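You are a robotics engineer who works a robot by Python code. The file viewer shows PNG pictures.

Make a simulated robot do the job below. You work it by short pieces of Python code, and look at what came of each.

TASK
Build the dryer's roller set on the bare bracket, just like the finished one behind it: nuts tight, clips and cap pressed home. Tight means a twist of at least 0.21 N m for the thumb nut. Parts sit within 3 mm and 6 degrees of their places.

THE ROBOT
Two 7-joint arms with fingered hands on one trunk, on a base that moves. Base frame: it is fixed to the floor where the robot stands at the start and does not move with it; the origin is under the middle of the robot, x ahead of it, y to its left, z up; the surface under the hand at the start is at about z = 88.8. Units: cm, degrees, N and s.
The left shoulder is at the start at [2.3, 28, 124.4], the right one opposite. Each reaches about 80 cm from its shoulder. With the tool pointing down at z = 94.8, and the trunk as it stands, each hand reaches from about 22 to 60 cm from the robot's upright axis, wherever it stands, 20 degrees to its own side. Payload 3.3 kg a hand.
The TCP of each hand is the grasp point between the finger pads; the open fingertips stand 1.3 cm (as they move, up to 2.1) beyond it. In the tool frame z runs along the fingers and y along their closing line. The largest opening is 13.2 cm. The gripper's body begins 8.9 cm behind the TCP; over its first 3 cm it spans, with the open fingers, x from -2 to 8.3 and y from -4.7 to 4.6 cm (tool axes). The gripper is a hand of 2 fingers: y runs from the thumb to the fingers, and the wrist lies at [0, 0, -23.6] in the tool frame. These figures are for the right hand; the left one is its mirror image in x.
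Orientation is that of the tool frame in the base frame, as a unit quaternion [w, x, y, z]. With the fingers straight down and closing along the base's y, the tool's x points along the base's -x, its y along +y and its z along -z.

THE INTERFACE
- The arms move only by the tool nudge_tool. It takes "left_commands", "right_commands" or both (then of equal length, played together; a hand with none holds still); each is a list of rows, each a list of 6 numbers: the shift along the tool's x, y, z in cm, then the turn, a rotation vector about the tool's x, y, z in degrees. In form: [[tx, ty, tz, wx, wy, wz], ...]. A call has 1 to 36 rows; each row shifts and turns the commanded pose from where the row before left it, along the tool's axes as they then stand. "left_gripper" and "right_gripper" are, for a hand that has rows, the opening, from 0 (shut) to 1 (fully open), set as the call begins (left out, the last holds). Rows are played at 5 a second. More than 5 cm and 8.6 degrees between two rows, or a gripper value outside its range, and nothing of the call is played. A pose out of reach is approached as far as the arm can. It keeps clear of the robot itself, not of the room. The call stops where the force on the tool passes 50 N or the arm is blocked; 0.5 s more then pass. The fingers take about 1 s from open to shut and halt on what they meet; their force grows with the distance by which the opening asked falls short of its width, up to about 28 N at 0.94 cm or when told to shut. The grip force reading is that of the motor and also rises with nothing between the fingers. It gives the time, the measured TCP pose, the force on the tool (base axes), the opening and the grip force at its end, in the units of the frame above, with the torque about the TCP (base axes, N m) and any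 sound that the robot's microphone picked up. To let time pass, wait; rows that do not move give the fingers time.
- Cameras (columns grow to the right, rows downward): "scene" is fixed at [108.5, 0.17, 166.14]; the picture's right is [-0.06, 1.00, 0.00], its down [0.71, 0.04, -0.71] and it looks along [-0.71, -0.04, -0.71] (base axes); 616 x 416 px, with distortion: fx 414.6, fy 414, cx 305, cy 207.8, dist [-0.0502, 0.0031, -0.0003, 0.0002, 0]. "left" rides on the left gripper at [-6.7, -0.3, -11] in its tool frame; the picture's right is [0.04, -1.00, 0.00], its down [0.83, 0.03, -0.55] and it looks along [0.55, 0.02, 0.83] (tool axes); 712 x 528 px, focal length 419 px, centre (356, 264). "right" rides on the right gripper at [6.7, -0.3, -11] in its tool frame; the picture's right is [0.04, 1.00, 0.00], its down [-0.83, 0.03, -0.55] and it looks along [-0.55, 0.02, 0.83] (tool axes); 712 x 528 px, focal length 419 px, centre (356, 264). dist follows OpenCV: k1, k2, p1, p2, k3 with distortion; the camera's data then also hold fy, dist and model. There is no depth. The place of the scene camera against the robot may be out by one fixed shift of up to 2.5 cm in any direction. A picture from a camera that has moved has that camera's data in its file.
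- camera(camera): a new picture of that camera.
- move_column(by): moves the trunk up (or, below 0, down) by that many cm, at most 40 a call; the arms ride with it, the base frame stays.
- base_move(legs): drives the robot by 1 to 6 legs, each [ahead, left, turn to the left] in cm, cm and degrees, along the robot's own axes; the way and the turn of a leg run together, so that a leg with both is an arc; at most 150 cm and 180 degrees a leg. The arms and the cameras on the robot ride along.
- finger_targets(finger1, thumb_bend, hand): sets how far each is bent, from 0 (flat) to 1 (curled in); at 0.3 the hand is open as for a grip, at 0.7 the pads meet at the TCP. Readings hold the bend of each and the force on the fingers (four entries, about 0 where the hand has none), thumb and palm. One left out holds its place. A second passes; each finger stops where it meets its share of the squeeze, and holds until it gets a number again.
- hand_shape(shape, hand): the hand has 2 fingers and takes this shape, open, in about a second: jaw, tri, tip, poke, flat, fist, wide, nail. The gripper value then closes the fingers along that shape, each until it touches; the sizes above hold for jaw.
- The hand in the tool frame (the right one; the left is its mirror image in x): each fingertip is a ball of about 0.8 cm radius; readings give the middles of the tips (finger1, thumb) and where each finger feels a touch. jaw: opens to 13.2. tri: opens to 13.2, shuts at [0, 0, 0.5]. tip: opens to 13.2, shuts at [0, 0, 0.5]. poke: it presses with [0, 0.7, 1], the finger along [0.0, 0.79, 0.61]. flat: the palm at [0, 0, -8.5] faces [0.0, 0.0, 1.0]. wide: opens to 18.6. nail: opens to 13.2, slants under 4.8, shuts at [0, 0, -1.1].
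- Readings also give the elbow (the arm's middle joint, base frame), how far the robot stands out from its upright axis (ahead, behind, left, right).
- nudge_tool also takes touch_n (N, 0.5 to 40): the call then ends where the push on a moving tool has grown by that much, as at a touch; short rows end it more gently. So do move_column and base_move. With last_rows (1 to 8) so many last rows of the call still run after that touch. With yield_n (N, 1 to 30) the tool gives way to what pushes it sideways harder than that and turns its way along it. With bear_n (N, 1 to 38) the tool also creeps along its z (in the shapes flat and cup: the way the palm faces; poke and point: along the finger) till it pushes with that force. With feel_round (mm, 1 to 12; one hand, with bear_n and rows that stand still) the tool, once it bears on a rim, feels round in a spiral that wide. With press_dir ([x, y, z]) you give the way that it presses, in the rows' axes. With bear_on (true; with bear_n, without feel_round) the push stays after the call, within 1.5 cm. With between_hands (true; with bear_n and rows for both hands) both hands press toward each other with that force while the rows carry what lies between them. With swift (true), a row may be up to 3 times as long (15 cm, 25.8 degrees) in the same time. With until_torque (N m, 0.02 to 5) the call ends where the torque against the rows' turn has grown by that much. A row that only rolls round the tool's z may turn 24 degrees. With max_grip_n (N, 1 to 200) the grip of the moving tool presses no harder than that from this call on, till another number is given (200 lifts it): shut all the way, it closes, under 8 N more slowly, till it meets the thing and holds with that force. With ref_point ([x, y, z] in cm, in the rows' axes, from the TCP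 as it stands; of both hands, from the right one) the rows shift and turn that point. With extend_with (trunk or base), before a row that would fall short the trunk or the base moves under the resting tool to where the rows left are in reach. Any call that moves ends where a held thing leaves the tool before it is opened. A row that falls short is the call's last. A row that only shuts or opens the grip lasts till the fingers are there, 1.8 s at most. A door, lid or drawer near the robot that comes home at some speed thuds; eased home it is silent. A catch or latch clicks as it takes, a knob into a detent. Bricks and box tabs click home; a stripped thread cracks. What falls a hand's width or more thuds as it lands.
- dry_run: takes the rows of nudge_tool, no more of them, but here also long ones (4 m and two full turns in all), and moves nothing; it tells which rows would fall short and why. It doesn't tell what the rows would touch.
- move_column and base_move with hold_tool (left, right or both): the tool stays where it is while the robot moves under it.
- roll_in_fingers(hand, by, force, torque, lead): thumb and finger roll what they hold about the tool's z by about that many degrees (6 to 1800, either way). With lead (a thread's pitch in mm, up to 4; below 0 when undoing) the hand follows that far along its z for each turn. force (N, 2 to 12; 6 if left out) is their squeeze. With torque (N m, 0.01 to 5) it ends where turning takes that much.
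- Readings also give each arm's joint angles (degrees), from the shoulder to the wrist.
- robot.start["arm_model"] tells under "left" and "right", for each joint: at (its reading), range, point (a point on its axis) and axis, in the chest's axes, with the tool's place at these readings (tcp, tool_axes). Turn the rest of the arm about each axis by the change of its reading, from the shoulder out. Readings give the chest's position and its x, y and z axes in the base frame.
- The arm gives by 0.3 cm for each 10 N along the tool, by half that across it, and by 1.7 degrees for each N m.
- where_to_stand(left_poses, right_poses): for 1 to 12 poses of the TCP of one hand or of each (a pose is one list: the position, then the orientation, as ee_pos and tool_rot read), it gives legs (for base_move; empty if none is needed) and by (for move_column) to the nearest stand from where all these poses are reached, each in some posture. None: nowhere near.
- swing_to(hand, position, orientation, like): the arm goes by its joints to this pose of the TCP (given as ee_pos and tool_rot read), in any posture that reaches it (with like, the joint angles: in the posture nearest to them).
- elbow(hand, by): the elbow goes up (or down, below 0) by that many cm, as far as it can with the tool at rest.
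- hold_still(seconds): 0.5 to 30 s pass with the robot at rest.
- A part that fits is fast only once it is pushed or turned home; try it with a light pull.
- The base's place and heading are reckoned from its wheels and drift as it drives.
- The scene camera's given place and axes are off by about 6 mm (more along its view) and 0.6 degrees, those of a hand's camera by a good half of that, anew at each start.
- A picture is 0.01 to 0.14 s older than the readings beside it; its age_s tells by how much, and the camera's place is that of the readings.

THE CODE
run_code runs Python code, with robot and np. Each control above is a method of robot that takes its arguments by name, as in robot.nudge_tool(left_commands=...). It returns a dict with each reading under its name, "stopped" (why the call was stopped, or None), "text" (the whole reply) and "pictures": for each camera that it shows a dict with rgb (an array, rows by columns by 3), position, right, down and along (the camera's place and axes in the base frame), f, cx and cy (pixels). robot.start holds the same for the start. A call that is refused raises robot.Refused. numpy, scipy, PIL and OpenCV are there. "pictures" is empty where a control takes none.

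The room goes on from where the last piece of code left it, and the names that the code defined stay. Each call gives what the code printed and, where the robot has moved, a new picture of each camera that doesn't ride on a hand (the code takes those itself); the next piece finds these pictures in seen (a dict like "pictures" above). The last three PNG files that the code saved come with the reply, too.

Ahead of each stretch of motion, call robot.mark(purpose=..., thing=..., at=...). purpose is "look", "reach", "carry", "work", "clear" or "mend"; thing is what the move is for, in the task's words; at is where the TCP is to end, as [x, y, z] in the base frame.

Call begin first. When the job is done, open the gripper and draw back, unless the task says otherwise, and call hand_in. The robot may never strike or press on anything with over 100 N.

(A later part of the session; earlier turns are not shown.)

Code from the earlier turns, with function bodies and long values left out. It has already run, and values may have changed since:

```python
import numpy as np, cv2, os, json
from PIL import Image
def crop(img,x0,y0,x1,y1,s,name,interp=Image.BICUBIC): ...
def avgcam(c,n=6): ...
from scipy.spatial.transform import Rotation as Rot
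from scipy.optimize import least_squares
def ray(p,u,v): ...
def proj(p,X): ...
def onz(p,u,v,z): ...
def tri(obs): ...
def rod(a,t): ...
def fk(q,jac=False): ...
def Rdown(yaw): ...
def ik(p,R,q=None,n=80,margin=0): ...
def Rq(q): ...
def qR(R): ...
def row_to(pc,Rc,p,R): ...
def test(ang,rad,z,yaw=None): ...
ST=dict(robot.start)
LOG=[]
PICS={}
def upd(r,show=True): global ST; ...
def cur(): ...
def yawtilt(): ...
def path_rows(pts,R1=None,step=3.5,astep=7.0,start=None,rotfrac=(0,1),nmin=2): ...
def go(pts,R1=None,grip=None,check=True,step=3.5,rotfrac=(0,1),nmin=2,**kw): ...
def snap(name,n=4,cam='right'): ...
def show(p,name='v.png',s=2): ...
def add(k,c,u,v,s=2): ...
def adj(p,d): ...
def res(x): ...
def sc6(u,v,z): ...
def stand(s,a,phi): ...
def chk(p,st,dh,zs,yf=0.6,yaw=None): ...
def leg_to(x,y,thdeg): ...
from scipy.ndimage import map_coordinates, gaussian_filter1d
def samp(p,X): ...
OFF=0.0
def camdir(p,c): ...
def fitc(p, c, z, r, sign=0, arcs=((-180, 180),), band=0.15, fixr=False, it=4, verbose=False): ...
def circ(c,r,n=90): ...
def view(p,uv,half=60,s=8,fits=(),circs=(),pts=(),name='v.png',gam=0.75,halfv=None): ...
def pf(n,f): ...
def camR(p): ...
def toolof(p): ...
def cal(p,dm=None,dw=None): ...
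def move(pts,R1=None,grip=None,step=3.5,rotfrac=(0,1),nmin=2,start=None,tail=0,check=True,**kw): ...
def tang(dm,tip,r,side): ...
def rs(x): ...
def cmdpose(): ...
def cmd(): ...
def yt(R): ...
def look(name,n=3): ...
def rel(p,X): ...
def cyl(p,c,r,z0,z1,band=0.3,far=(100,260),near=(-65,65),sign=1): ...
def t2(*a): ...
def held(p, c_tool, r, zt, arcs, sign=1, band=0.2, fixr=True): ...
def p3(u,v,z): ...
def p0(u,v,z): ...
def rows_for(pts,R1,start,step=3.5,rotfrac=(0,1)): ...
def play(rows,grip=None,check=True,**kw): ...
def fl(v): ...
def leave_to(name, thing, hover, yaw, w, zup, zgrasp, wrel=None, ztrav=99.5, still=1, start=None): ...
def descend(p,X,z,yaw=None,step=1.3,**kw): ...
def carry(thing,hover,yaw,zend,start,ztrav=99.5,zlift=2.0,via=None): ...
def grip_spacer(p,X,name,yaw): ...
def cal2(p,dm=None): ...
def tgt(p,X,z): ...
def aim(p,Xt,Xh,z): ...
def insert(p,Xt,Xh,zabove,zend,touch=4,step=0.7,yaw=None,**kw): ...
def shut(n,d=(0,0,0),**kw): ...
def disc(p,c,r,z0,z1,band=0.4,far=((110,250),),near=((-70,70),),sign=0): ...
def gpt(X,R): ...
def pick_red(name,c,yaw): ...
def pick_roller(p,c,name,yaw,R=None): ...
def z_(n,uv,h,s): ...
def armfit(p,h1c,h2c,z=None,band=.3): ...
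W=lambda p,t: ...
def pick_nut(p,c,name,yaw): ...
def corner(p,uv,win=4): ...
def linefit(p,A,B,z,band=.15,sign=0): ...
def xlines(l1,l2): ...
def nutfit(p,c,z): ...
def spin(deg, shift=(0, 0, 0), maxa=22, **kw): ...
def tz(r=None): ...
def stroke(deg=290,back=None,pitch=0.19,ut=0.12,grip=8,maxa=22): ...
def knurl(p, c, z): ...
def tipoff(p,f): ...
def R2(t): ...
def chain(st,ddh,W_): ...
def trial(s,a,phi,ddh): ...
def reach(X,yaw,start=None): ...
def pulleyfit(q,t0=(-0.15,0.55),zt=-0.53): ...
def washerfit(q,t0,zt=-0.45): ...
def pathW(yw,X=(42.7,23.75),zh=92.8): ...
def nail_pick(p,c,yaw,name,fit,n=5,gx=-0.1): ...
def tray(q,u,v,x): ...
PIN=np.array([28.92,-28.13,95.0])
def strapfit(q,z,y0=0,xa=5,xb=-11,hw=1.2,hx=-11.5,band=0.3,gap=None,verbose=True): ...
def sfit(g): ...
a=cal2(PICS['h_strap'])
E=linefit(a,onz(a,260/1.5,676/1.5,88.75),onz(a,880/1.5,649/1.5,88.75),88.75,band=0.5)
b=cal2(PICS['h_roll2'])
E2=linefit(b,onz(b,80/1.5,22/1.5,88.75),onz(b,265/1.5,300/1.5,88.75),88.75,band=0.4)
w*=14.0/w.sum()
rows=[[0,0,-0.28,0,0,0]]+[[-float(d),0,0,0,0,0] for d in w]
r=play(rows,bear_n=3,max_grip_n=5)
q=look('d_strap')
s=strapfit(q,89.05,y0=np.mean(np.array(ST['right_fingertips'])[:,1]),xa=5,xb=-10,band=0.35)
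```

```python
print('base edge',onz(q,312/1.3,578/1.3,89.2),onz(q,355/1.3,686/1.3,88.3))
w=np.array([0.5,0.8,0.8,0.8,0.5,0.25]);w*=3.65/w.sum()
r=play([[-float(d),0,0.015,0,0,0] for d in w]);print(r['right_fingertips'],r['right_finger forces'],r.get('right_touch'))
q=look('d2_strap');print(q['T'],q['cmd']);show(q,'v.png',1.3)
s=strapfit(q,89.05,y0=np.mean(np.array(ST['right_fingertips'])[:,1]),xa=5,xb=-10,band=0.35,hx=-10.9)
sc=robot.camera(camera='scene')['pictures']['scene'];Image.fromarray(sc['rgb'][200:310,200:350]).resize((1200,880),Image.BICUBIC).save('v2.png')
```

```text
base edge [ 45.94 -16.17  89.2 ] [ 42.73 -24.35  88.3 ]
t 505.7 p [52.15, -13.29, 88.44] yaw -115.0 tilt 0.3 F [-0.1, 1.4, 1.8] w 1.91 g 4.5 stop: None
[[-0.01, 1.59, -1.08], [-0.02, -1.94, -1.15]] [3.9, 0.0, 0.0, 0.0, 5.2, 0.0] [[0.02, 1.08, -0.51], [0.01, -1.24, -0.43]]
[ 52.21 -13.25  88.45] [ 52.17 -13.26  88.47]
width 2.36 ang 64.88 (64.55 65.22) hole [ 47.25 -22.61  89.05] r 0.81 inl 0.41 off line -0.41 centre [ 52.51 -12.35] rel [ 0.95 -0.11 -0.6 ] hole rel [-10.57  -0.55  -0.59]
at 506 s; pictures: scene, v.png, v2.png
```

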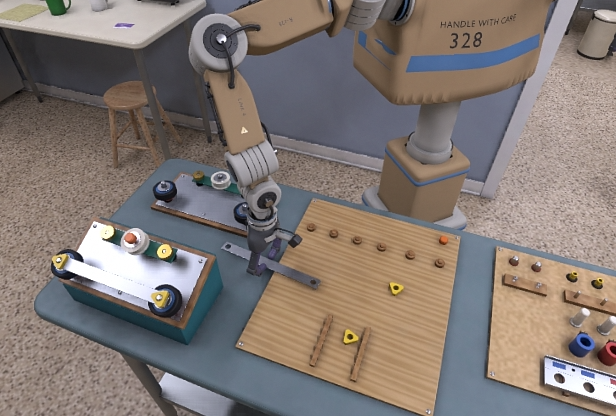

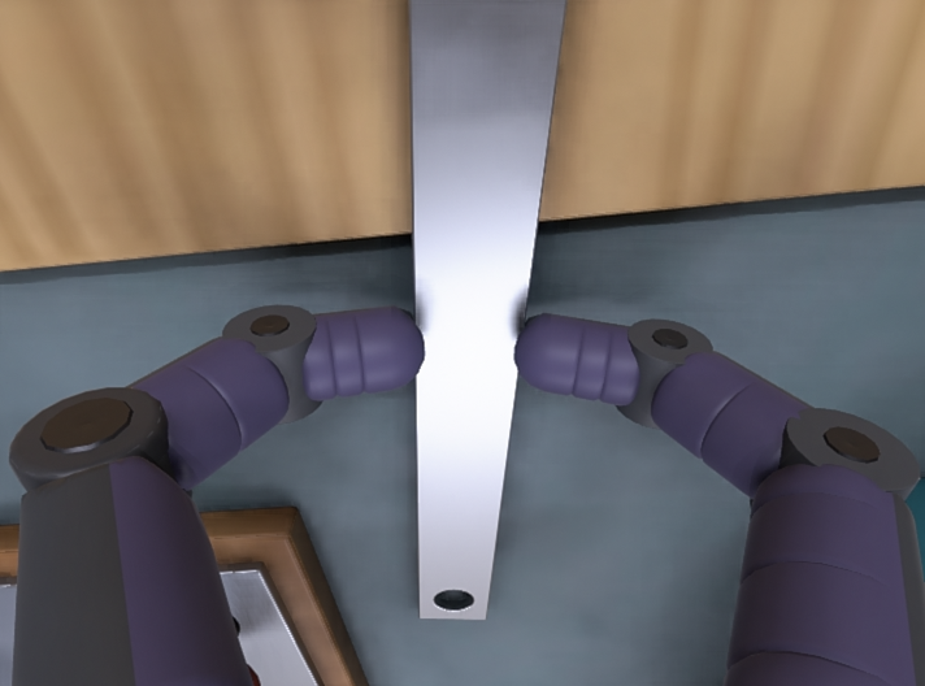

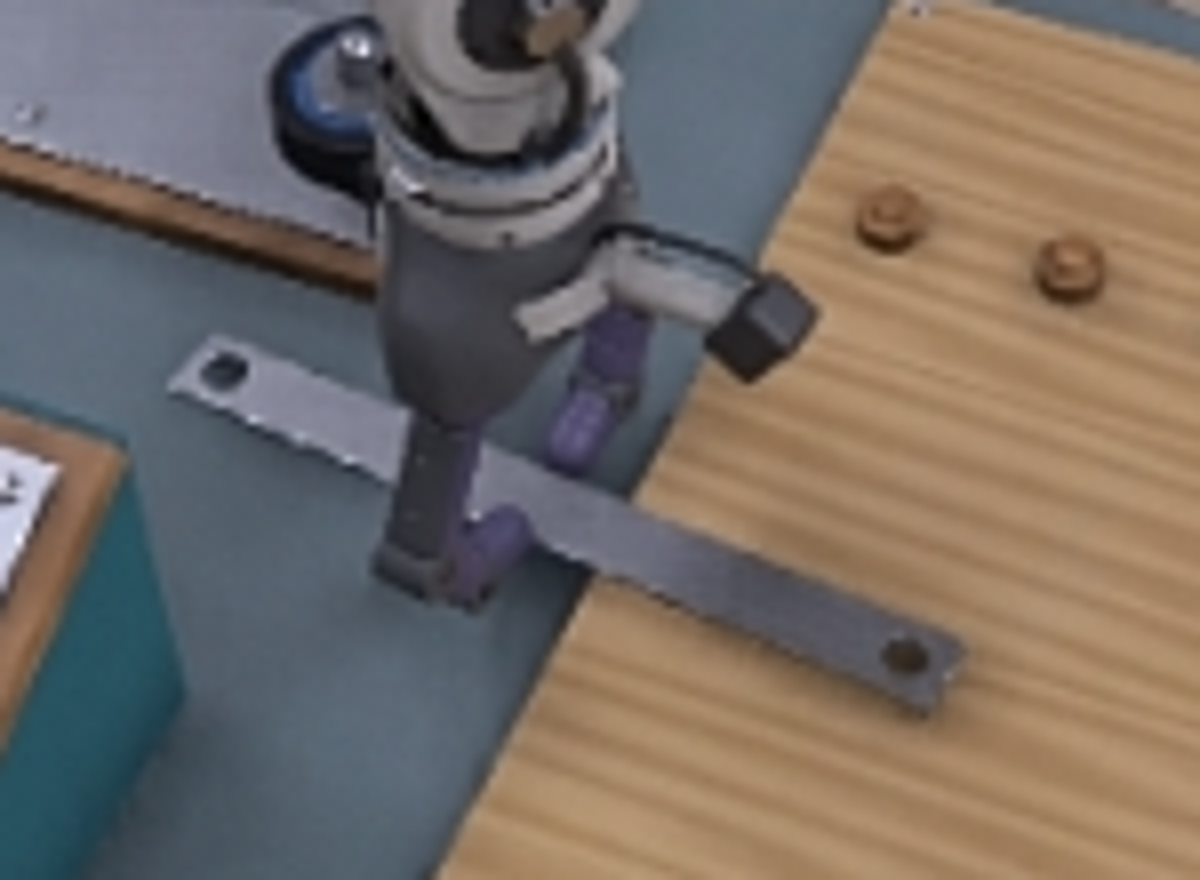

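```python
def SP(x):
    # x: centre of the top face (3), heading of the +x (near) end, pitch (near end up)
    Rm=Rot.from_euler('ZY',[x[3],-x[4]],degrees=True).as_matrix();return lambda a,b,dz=0:x[:3]+np.stack(np.broadcast_arrays(a,b,dz),-1).reshape(-1,3)@Rm.T
def imsamp(p,uv):
    rgb=p['rgb'].astype(float)
    return np.stack([map_coordinates(rgb[...,k],[uv[...,1]-OFF[1] if np.ndim(OFF) else uv[...,1]-OFF,uv[...,0]-OFF[0] if np.ndim(OFF) else uv[...,0]-OFF],order=1,mode='nearest') for k in range(3)],-1)
def strap3d(p,x0,hw=1.165,hr=0.69,prior=None,bands=(7,3,2),xs=None,usehole=True,verbose=True):
    x=np.array(x0,float)
    xs=np.r_[np.linspace(5.2,1.3,16),np.linspace(-2.6,-12.3,34)] if xs is None else xs
    A=np.radians(np.arange(0,360,12.))
    a=np.r_[xs,xs];b=np.r_[np.full(len(xs),hw),np.full(len(xs),-hw)];na=np.zeros(len(a));nb=np.sign(b)
    if usehole:
        a=np.r_[a,-11.52+hr*np.cos(A)];b=np.r_[b,hr*np.sin(A)];na=np.r_[na,np.cos(A)];nb=np.r_[nb,np.sin(A)]
    for band in bands:
        S=SP(x);uv=proj(p,S(a,b));tg=proj(p,S(a-nb*0.01,b+na*0.01))-uv;tg/=np.linalg.norm(tg,axis=1)[:,None];n=np.stack([-tg[:,1],tg[:,0]],1)
        t=np.arange(-band-2,band+2,0.2);G=gaussian_filter1d(imsamp(p,uv[:,None,:]+n[:,None,:]*t[None,:,None]),3,axis=1,order=1)
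        g=np.where(np.abs(t)<=band,np.linalg.norm(G,axis=2),-1);Q=uv+n*t[g.argmax(1)][:,None]
        ok=(uv[:,1]>2)&(uv[:,1]<524)
        def res(y):
            e=(((proj(p,SP(y)(a,b))-Q)*n).sum(1))[ok]
            return e if prior is None else np.r_[e,prior(y)]
        s=least_squares(res,x,loss='soft_l1',f_scale=0.3);x=s.x
    if verbose: print('strap',np.round(x,2),'rel',np.round(rel(p,x[:3]),2),'far hole rel',np.round(rel(p,SP(x)(-11.52,0)[0]),2),'med err %.2f'%np.median(np.abs(s.fun)))
    return x
print(OFF)
def outline(x):
    S=SP(x);A=np.radians(np.arange(0,360,30.));xs=np.linspace(-12.8,12.8,27)
    return list(S(xs,1.165))+list(S(xs,-1.165))+list(S(-11.52+.69*np.cos(A),.69*np.sin(A)))+list(S(11.52+.69*np.cos(A),.69*np.sin(A)))
x=strap3d(cal2(PICS['c_strap3']),[59.55,2.75,89.05,64.87,0])
x=strap3d(cal2(PICS['g_strap']),[60.02,2.41,89.05,65.96,0])
x=strap3d(cal2(PICS['d_strap']),[53.81,-9.58,89.05,65.1,0])
x=strap3d(q,[52.3,-12.9,88.97,64.9,2.7])
view(q,[350,440],60,8,halfv=50,pts=outline(x),name='v.png')
```

```text
0.0
strap [59.52  2.68 89.01 64.87 -0.02] rel [-0.16 -0.1  -0.8 ] far hole rel [-11.68  -0.14  -0.81] med err 0.02
strap [60.1   2.6  89.17 65.98 -0.01] rel [ 0.12  0.03 -0.07] far hole rel [-11.4   -0.    -0.07] med err 0.14
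strap [53.78 -9.63 88.99 65.16 -0.17] rel [ 0.28 -0.11 -0.5 ] far hole rel [-11.24  -0.09  -0.54] med err 0.19
strap [ 52.23 -12.96  88.96  64.99   2.93] rel [ 0.27 -0.11 -0.51] far hole rel [-11.23  -0.11   0.09] med err 0.20
at 506 s; pictures: v.png
```

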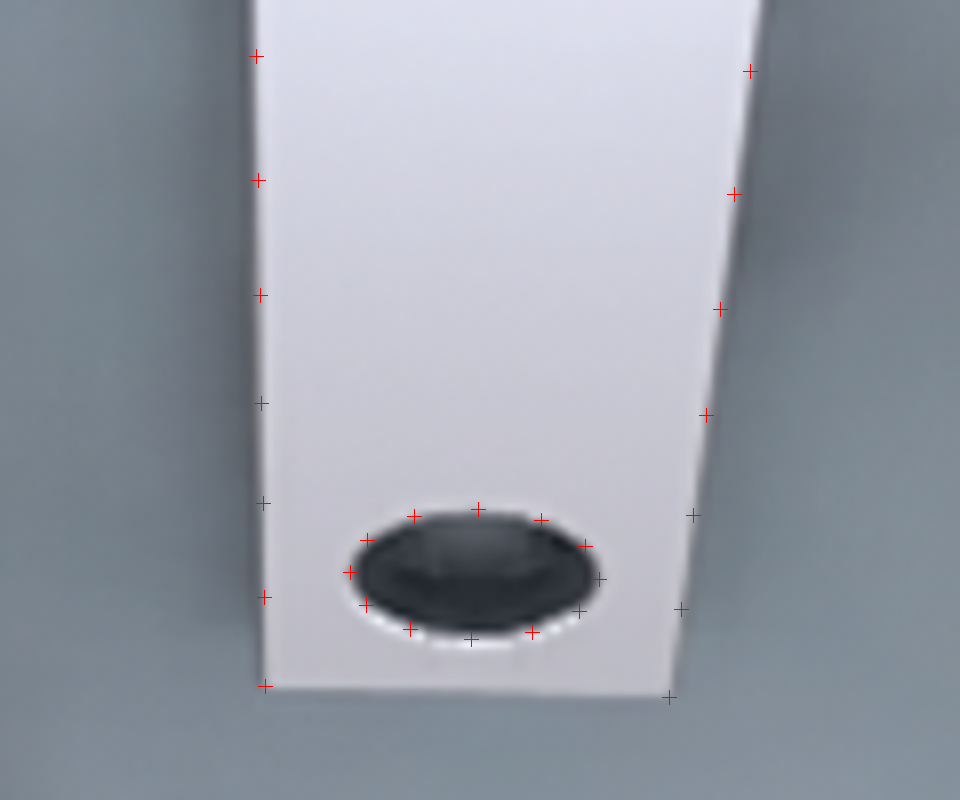

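```python
robot.mark(purpose='mend',thing='steel strap',at=[52.3,-12.85,87.8])
r=play([[0]*6,[0]*6,[0.22,-0.04,0.15,0,1.45,0],[0.2,-0.04,0.25,0,1.45,0]],grip=3.2/13.2);print(r['right_fingertips'],r['right_finger forces'])
g=look('g_strap4');x=strap3d(g,x);t=rel(g,x[:3]);print(g['T'],g['cmd'])
assert abs(t[1])<0.3 and abs(t[0]+0.1)<0.4 and ST['right_width']>2.9
r=upd(robot.nudge_tool(right_commands=[[float(np.clip(t[0]+0.1,-0.2,0.2)),float(t[1]+0.03),0.2,0,0,0],[0,0,0.1,0,0,0],[0]*6,[0]*6],bear_n=4));print(r['right_mean force'],r['right_fingertips'],r['right_finger forces'],r.get('right_touch'))
g=look('g2_strap4');x=strap3d(g,x);print(g['T'],g['cmd']);view(g,[365,245],130,4,halfv=80,name='v.png',gam=0.6)
```

```text
t 507.7 p [52.44, -12.9, 87.93] yaw -115.0 tilt 2.6 F [-0.9, 0.1, 0.5] w 3.09 g 0.1 stop: None
[[0.03, 2.44, -1.09], [0.03, -2.53, -1.06]] [0.0, 0.0, 0.0, 0.1, 0.0, 0.0]
strap [ 52.15 -13.11  89.05  65.09   2.98] rel [-0.09 -0.05 -1.05] far hole rel [-11.61  -0.05  -1.02] med err 0.19
[ 52.25 -13.    88.01] [ 52.23 -12.88  88.06]
t 508.9 p [52.39, -12.7, 87.75] yaw -115.0 tilt 2.8 F [1.0, 0.5, 1.7] w 3.17 g 0.0 stop: None
[0.39, 0.61, 5.25] [[0.03, 2.44, -1.09], [-0.04, -2.5, -1.21]] [1.5, 0.0, 0.0, 0.0, 0.9, 0.0] [[-0.46, 1.98, -0.27], [-0.26, -2.1, -0.22]]
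strap [ 52.17 -12.95  89.02  65.03   2.96] rel [-0.15 -0.04 -1.31] far hole rel [-11.67  -0.04  -1.32] med err 0.18
[ 52.3  -12.77  87.72] [ 52.28 -12.83  87.6 ]
at 509 s; pictures: scene, v.png
```

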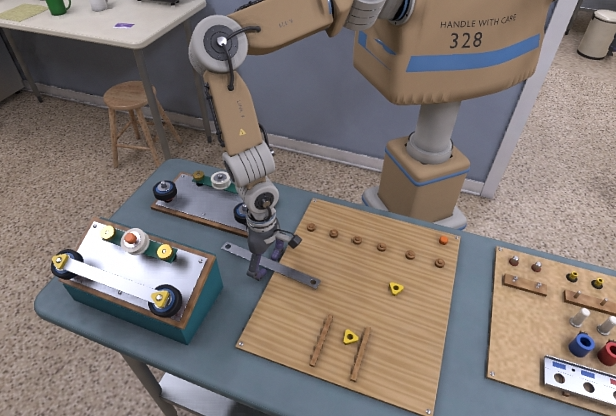

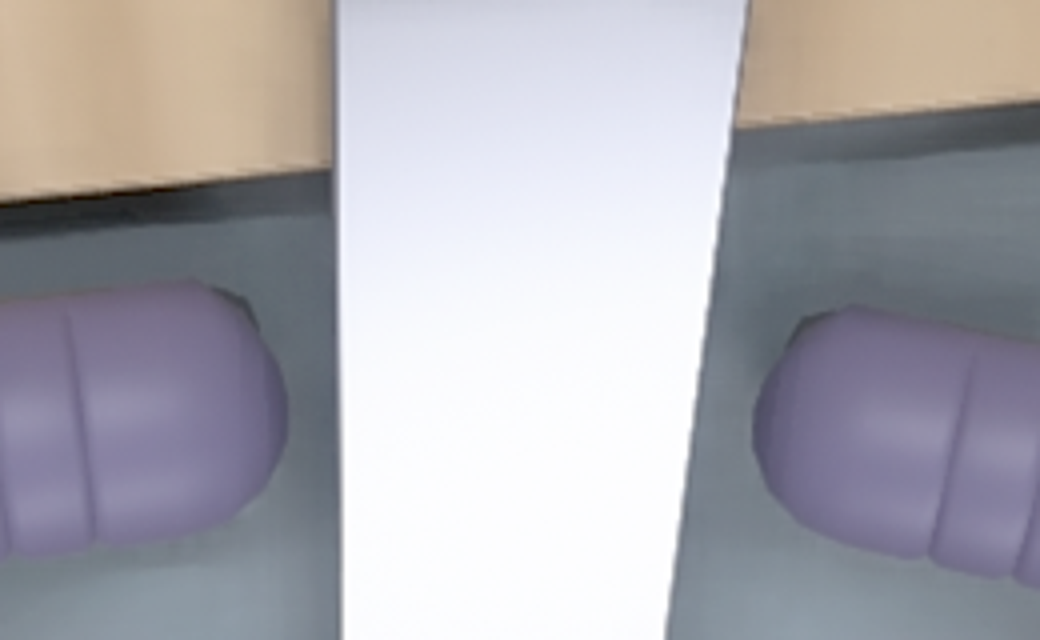

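```python
r=upd(robot.nudge_tool(right_commands=[[0]*6]*6,right_gripper=0,max_grip_n=12));print(r['right_mean force'],r['right_fingertips'],r['right_finger forces'],r.get('right_touch'))
q=look('c_strap4');x=strap3d(q,x);print(q['T'],q['cmd']);view(q,[365,245],130,4,halfv=80,name='v.png',gam=0.6)
```

```text
t 510.3 p [52.3, -12.88, 87.71] yaw -115.0 tilt 2.8 F [-0.2, -1.0, 0.6] w 1.96 g 11.8 stop: None
[0.25, -0.18, 1.51] [[-0.05, 1.57, -1.17], [0.0, -1.89, -1.22]] [9.6, 0.0, 0.1, 0.0, 10.0, 0.0] [[0.02, 1.05, -1.17], [0.05, -1.39, -1.25]]
strap [ 52.09 -13.    88.97  64.97   3.06] rel [-0.1  -0.12 -1.4 ] far hole rel [-11.62  -0.12  -1.37] med err 0.18
[ 52.28 -12.9   87.58] [ 52.28 -12.79  87.61]
at 510 s; pictures: scene, v.png
```

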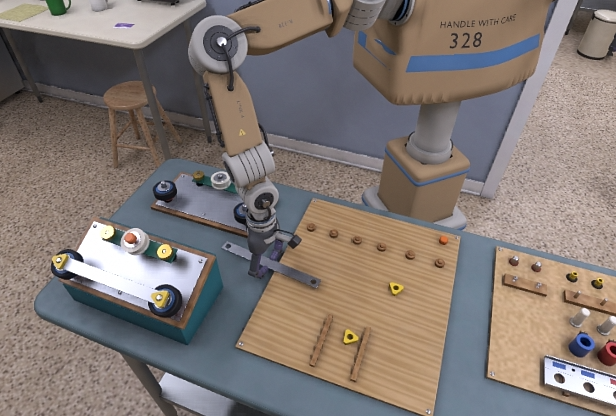

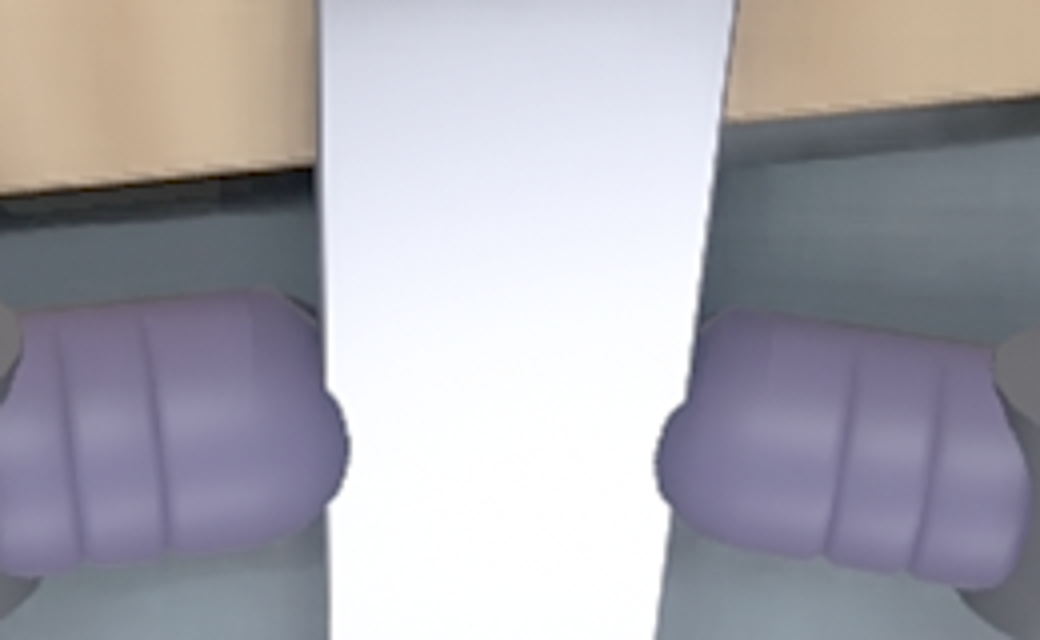

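```python
robot.mark(purpose='carry',thing='steel strap',at=[37.1,-30.7,93.4])
c,R=q['cmd'],q['cmdR']
rows=rows_for([c+[0,0,1.5],c+[0,0,4.0]],Rdown(-115),(c,R),step=1.0,rotfrac=(0.2,1))
r=play(rows);print(r['right_fingertips'],r['right_finger forces'],r.get('right_touch'),r['right_wrist_torque'])
q=look('l_strap4');x=strap3d(q,[*W(q,[-0.1,-0.12,-1.4]),65,0],bands=(14,5,2));print(q['T'],q['cmd'])
view(q,[350,470],60,8,halfv=50,pts=outline(x),name='v.png');show(q,'v2.png',1.3)
```

```text
t 511.9 p [52.37, -12.94, 91.53] yaw -114.7 tilt 0.3 F [0.6, -0.1, -1.8] w 1.92 g 11.7 stop: None
[[-0.05, 1.57, -1.17], [0.0, -1.89, -1.22]] [9.2, 0.0, 0.0, 0.0, 9.2, 0.1] [[0.04, 1.07, -1.23], [-0.01, -1.29, -1.25]] [-0.03, -0.01, 0.0]
strap [ 52.1  -12.89  92.93  65.16  -0.16] rel [-0.13 -0.12 -1.31] far hole rel [-11.65  -0.1   -1.39] med err 0.02
[ 52.27 -12.82  91.62] [ 52.28 -12.79  91.61]
at 512 s; pictures: scene, v.png, v2.png
```

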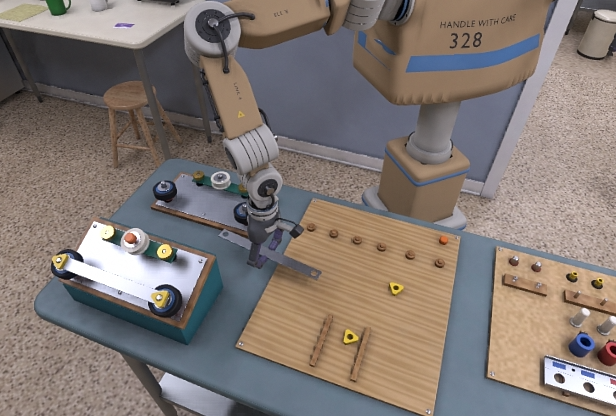

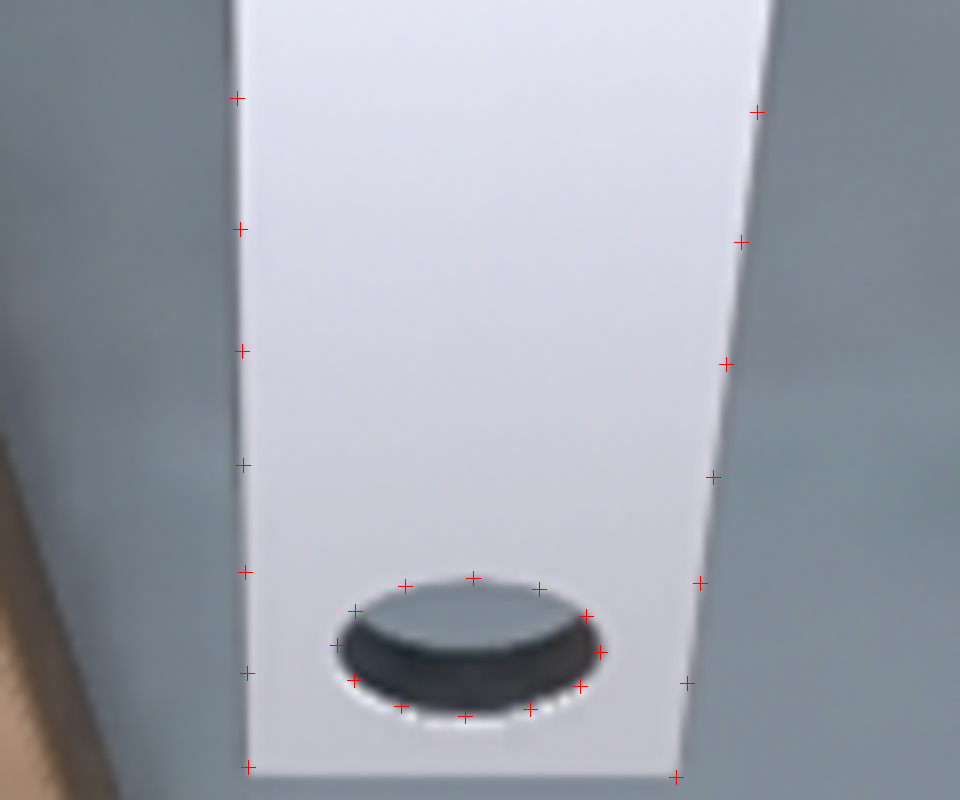

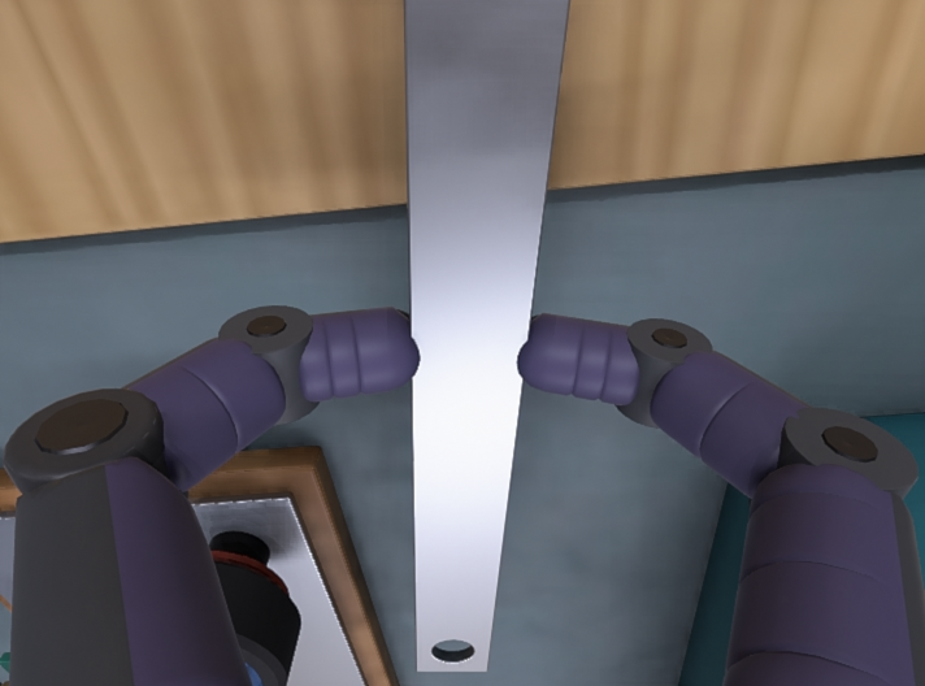

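```python
PA=np.array([33.73,-41.75,95.85]);PB=np.array([40.43,-19.72,95.85])
mid=(PA+PB)/2;hd=np.degrees(np.arctan2(*(PB-PA)[1::-1]));print(mid,hd,np.linalg.norm(PB-PA))
YS=hd-180-0.1
h=np.r_[mid[:2]-(Rdown(YS)@np.array([-0.12,-0.12,0]))[:2],95.6]
c,R=q['cmd'],q['cmdR'];u=(h-c)[:2];L=np.linalg.norm(u);u/=L
rows=rows_for([np.r_[c[:2]+u*1.5,95.3],np.r_[c[:2]+u*6,97.5],np.r_[c[:2]+u*15,97.6],np.r_[h[:2]-u*2,96.7],h],Rdown(YS),(c,R),step=2.2,rotfrac=(0.1,0.9))
r=play(rows);print(r['right_fingertips'],r['right_finger forces'],r.get('right_touch'))
p=look('h_posts_strap');x=strap3d(p,[*W(p,[-0.12,-0.12,-1.3]),hd,0],bands=(8,4,2));print(p['T'],p['cmd'])
view(p,[350,460],65,8,halfv=65,pts=outline(x),circs=[(PA,0.38),(np.r_[PA[:2],94.4],1.68),(np.r_[PA[:2],93.75],2.89)],name='v.png');show(p,'v2.png',1.3)
```

```text
[ 37.08 -30.73  95.85] 73.0838717796245 23.026308866164374
t 515.6 p [37.13, -30.66, 95.61] yaw -107.0 tilt 0.1 F [-0.6, 1.1, -1.2] w 1.92 g 12.1 stop: None
[[-0.05, 1.57, -1.17], [0.0, -1.89, -1.22]] [9.2, 0.0, 0.0, 0.1, 9.2, 0.1] [[0.07, 1.08, -1.24], [-0.06, -1.36, -1.16]]
strap [ 36.98 -30.73  97.02  73.31   0.19] rel [-0.18 -0.14 -1.42] far hole rel [-11.7   -0.1   -1.45] med err 0.24
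[ 37.16 -30.59  95.6 ] [ 37.23 -30.63  95.59]
at 516 s; pictures: scene, v.png, v2.png
```

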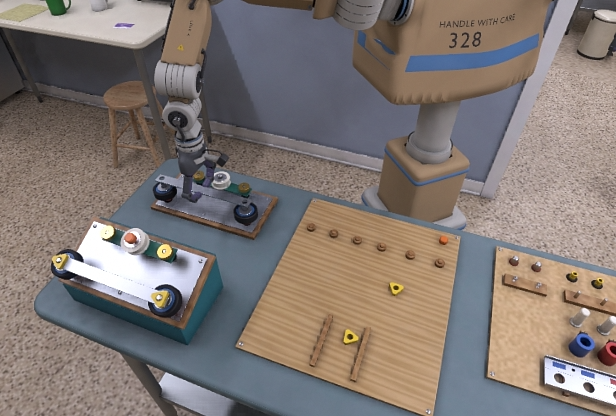

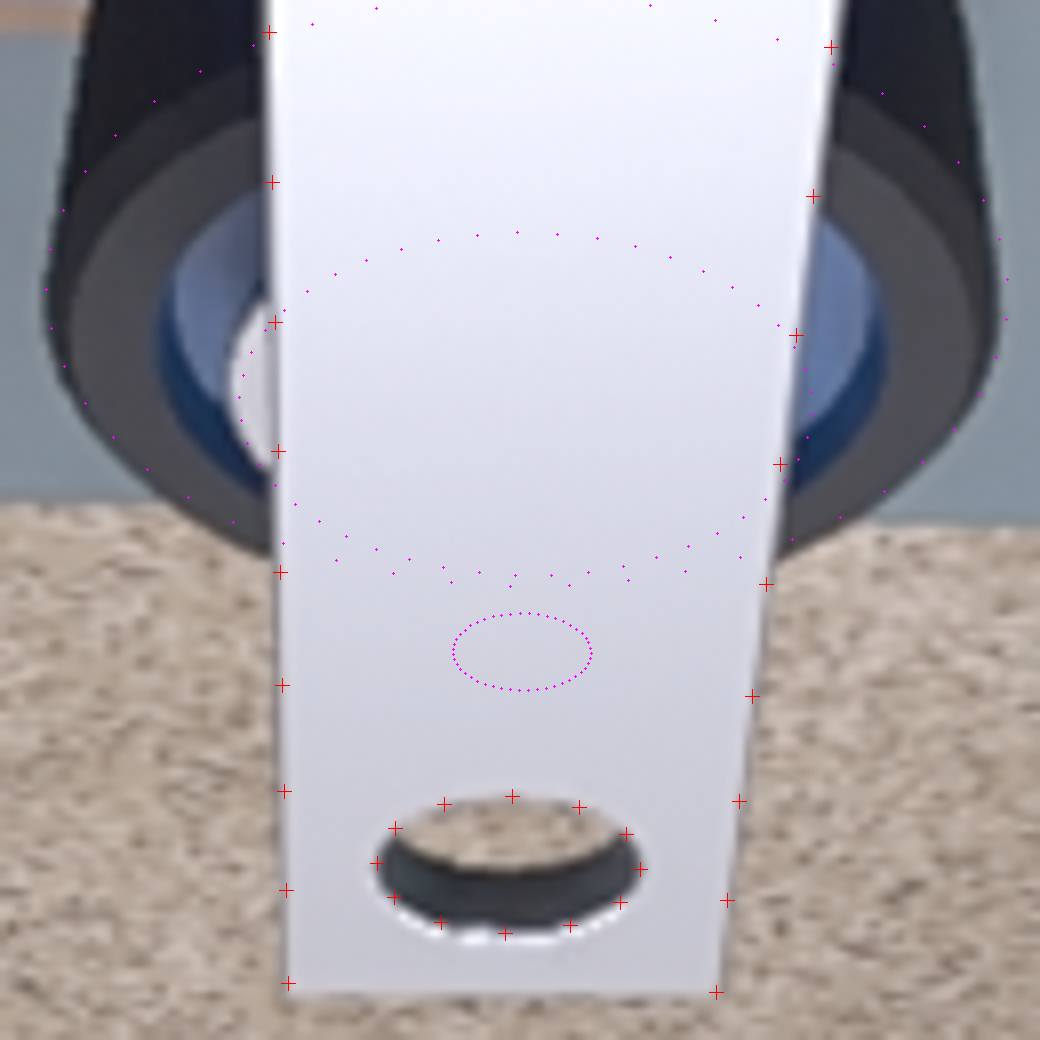

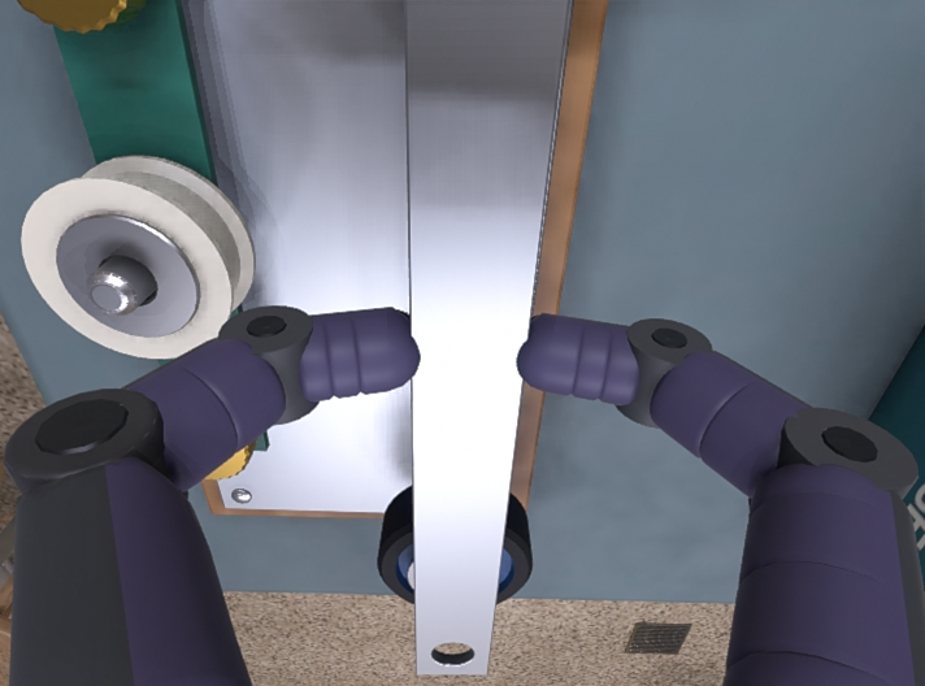

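```python
fr=fitc(p,PA,93.75,2.89,band=0.2,arcs=((65,140),(220,295)),sign=1,fixr=True);pf('roller A',fr)
fb=fitc(p,PA,94.0,2.15,band=0.2,arcs=((60,125),(235,300)),sign=0,fixr=False);pf('blue A',fb)
ft=fitc(p,PIN,95.0,0.38,band=0.25,sign=0);pf('pin tip',ft)
fp=fitc(p,PIN,93.8,2.5,band=0.25,sign=0,arcs=((-150,150),));pf('pulley',fp)
ed=linefit(p,onz(p,607/1.3,8/1.3,89.2),onz(p,553/1.3,305/1.3,89.2),89.2,band=0.25);print('base edge',ed,np.degrees(np.arctan2(-ed[1][1],-ed[1][0])))
ed=linefit(p,onz(p,604/1.3,8/1.3,89.2),onz(p,531/1.3,480/1.3,89.2),89.2,band=0.2);print('base edge',ed,np.degrees(np.arctan2(-ed[1][1],-ed[1][0])))
ed=linefit(p,onz(p,176/1.3,5/1.3,91.55),onz(p,212/1.3,170/1.3,91.55),91.55,band=0.2);print('arm edge',ed,np.degrees(np.arctan2(-ed[1][1],-ed[1][0])))
x1=strap3d(p,x,prior=lambda y:[(y[2]-(p['T'][2]+1.35))*30],xs=np.linspace(-2.6,-12.3,40))
S=SP(x1);print('holes',S(-11.52,0),S(11.52,0));print('posts',PA,PB)
view(p,[350,440],65,8,halfv=50,fits=[fr,fb],name='v.png');view(p,[100,205],100,5,halfv=90,fits=[ft,fp],name='v2.png')
sc=robot.camera(camera='scene')['pictures']['scene'];Image.fromarray(sc['rgb'][160:240,145:275]).resize((1300,800),Image.BICUBIC).save('v3.png')
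```

```text
roller A [ 33.65 -41.9   93.75] r 2.890 inl 0.89
blue A [ 33.78 -41.43  94.  ] r 2.041 inl 0.85
pin tip [ 29.03 -28.26  95.  ] r 0.383 inl 0.81
pulley [ 28.83 -28.27  93.8 ] r 2.496 inl 0.87
base edge (array([ 42.07, -25.9 ]), array([-0.3 , -0.95])) 72.27931095258855
base edge (array([ 42.06, -25.9 ]), array([-0.3 , -0.95])) 72.60029599985182
arm edge (array([ 32.06, -23.16]), array([-0.3 , -0.96])) 72.78721948566643
strap [ 37.   -30.73  96.98  73.22  -0.05] rel [-0.17 -0.12 -1.38] far hole rel [-11.69  -0.11  -1.46] med err 0.21
holes [[ 33.67 -41.76  96.99]] [[ 40.32 -19.7   96.97]]
posts [ 33.73 -41.75  95.85] [ 40.43 -19.72  95.85]
at 516 s; pictures: v.png, v2.png, v3.png
```

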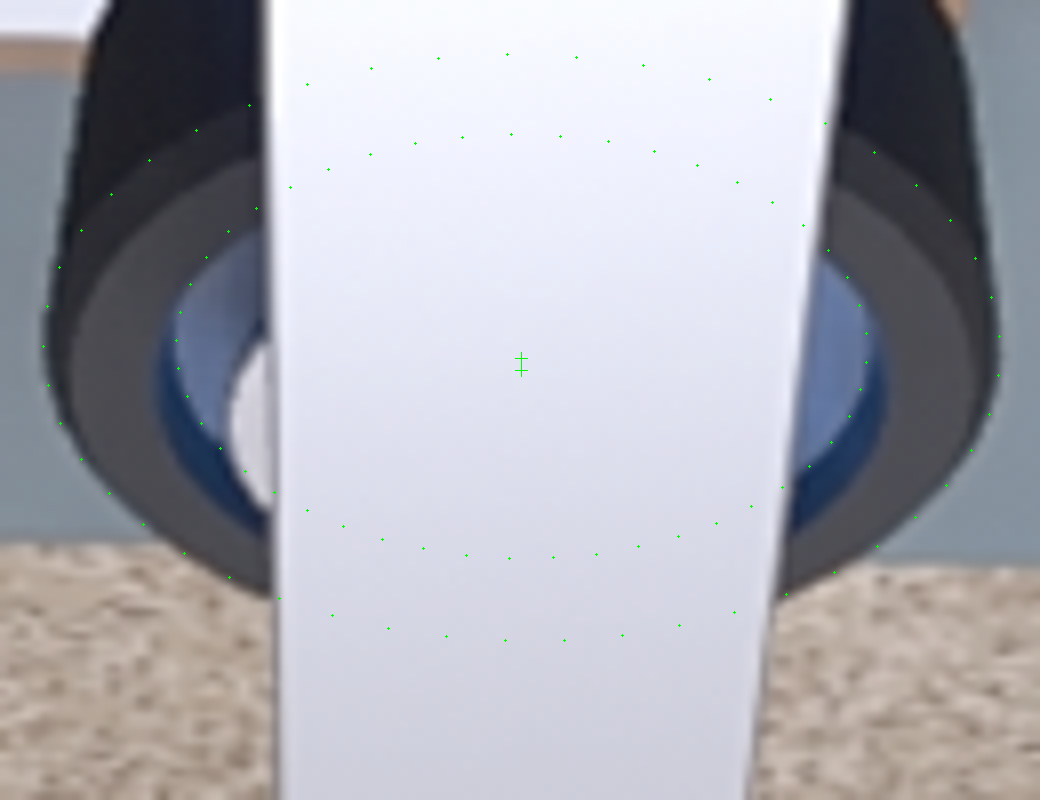

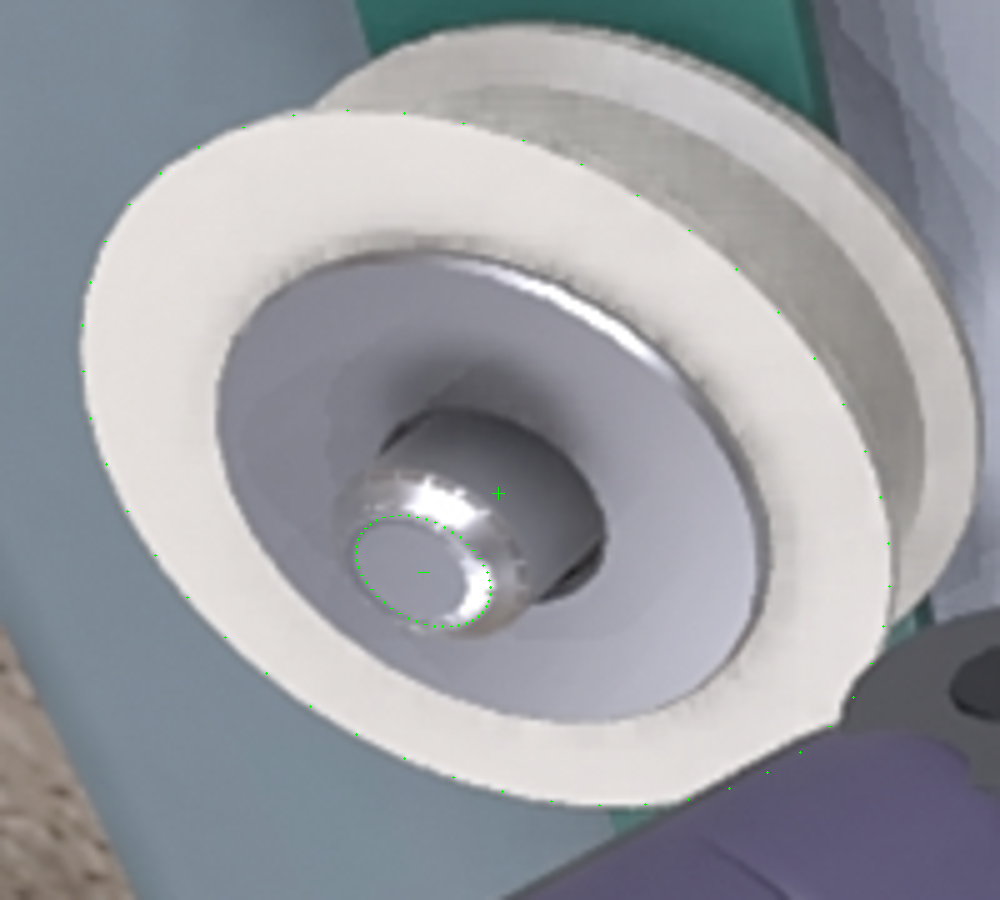

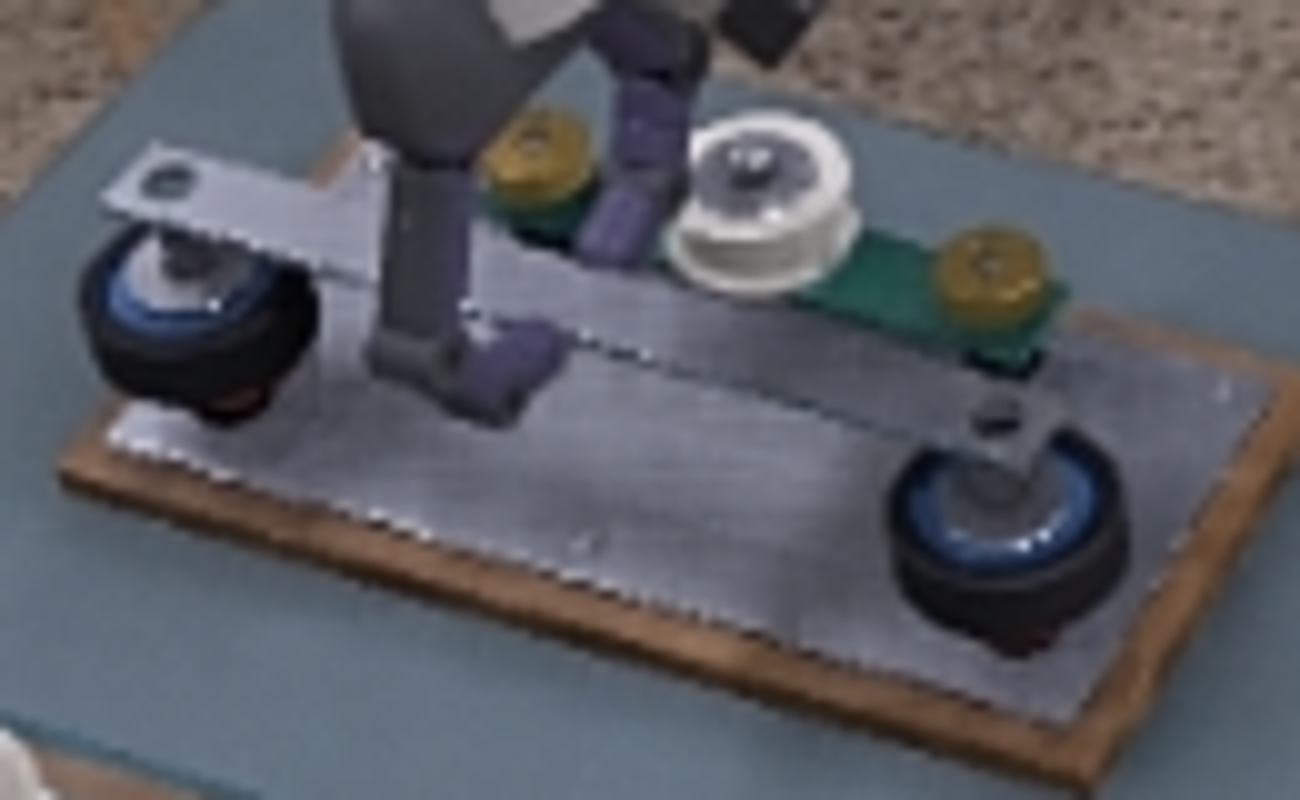

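```python
YS2=YS-0.27
c,R=p['cmd'],p['cmdR'];tg=aim(p,[0.03,-0.16,0],[0,0,0],95.1)
rows=[row_to(c,R,tg,Rdown(YS2))]+[[0,0,0.3,0,0,0]]*3
r=play(rows,touch_n=3);print(r['right_finger forces'],r['right_wrist_torque'])
p=look('i_posts_strap');x=strap3d(p,[*W(p,[-0.15,-0.12,-1.35]),hd,0],bands=(8,4,2),usehole=False,prior=lambda y:[(rel(p,y[:3])[0]+0.15)*30]);print(p['T'],p['cmd'])
view(p,[350,470],60,8,halfv=55,name='v.png')
sc=robot.camera(camera='scene')['pictures']['scene'];Image.fromarray(sc['rgb'][160:240,145:275]).resize((1300,800),Image.BICUBIC).save('v3.png')
```

```text
t 516.7 p [37.2, -30.67, 94.21] yaw -107.4 tilt 0.4 F [-0.2, 0.1, -1.3] w 1.89 g 12.2 stop: None
[9.1, 0.1, 0.0, 0.0, 9.8, 0.0] [-0.01, -0.02, -0.02]
strap [ 37.03 -30.84  95.82  72.66   1.67] rel [-0.15 -0.1  -1.66] far hole rel [-11.66  -0.08  -1.31] med err 0.35
[ 37.16 -30.73  94.16] [ 37.21 -30.77  94.18]
at 517 s; pictures: scene, v.png, v3.png
```

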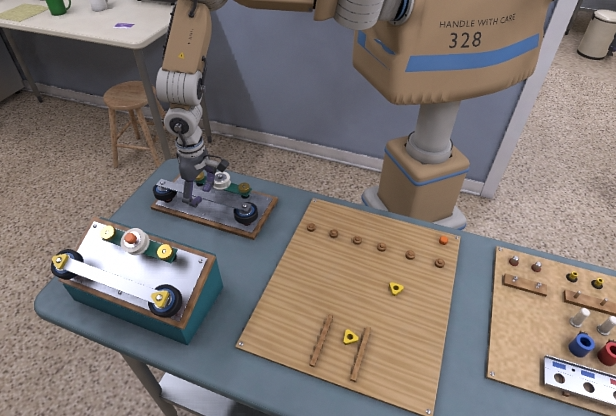

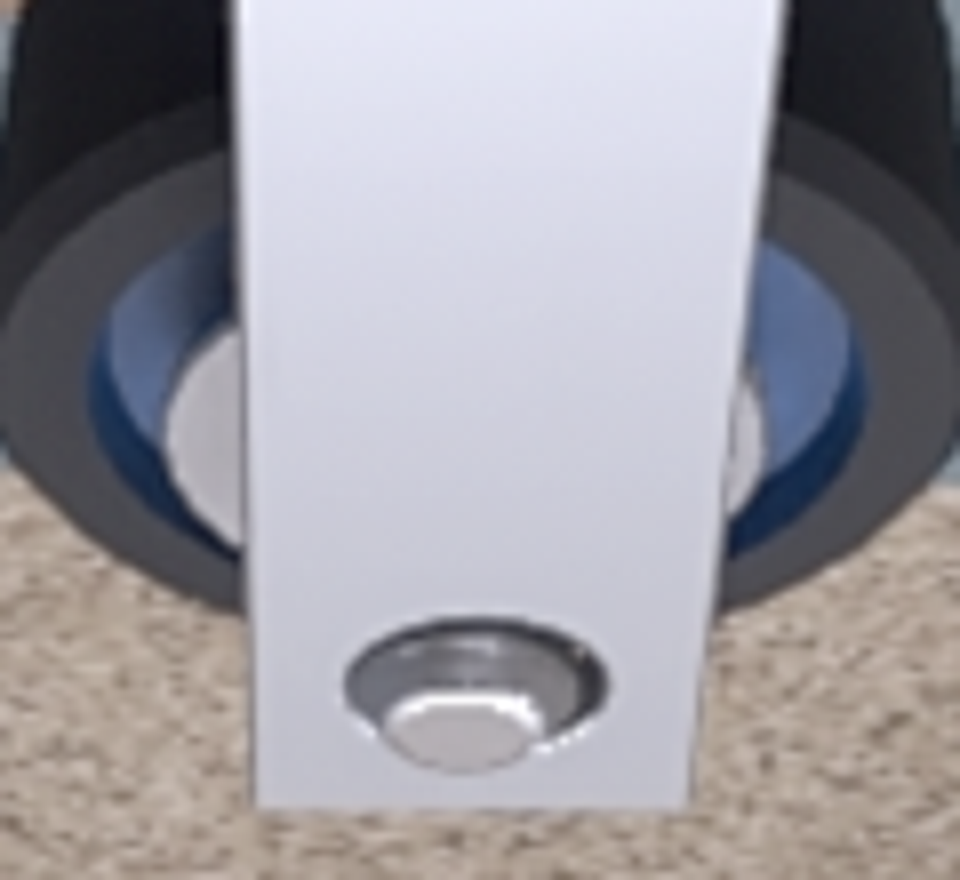

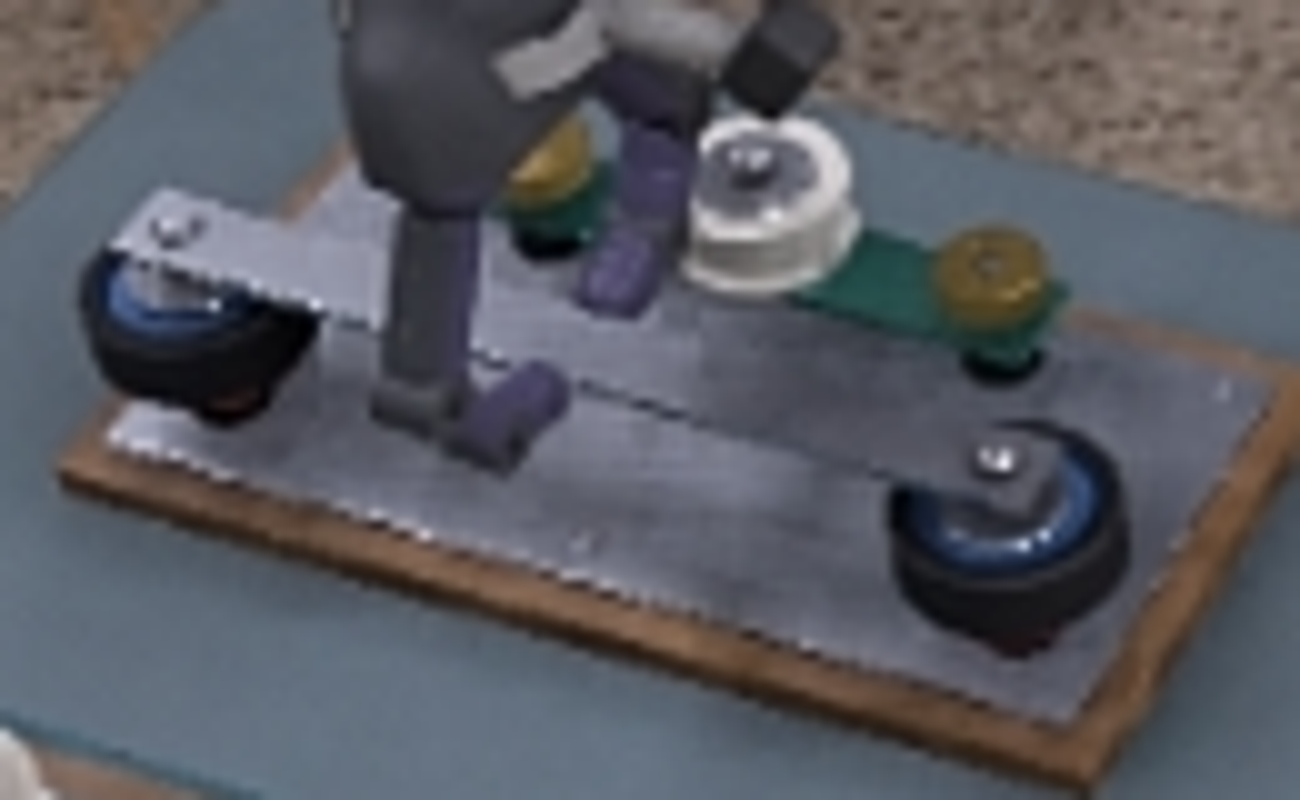

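```python
r=play([[0,-0.03,0.25,0,0,0]]+[[0,0,0.25,0,0,0]]*4,touch_n=3);print(r['right_finger forces'],r['right_wrist_torque'],r.get('right_touch'))
p=look('s_posts_strap');print(p['T'],p['cmd'])
view(p,[350,470],60,8,halfv=55,name='v.png')
sc=robot.camera(camera='scene')['pictures']['scene'];Image.fromarray(sc['rgb'][160:240,145:275]).resize((1300,800),Image.BICUBIC).save('v3.png')
```

```text
t 518.4 p [37.28, -30.74, 93.29] yaw -107.4 tilt 0.4 F [-0.5, 0.2, -0.1] w 1.34 g 11.5 stop: stopped in row 5 (right hand): the force on the tool changed by as much as was asked; the commanded pose now lies on the row's line, as far along as the tool got
[9.1, 0.0, 0.0, 0.0, 9.3, 0.0] [0.02, 0.04, 0.0] [[-0.05, 1.09, -1.18], [-0.03, -1.38, -1.12]]
[ 37.25 -30.77  93.24] [ 37.2  -30.79  93.2 ]
at 518 s; pictures: scene, v.png, v3.png
```

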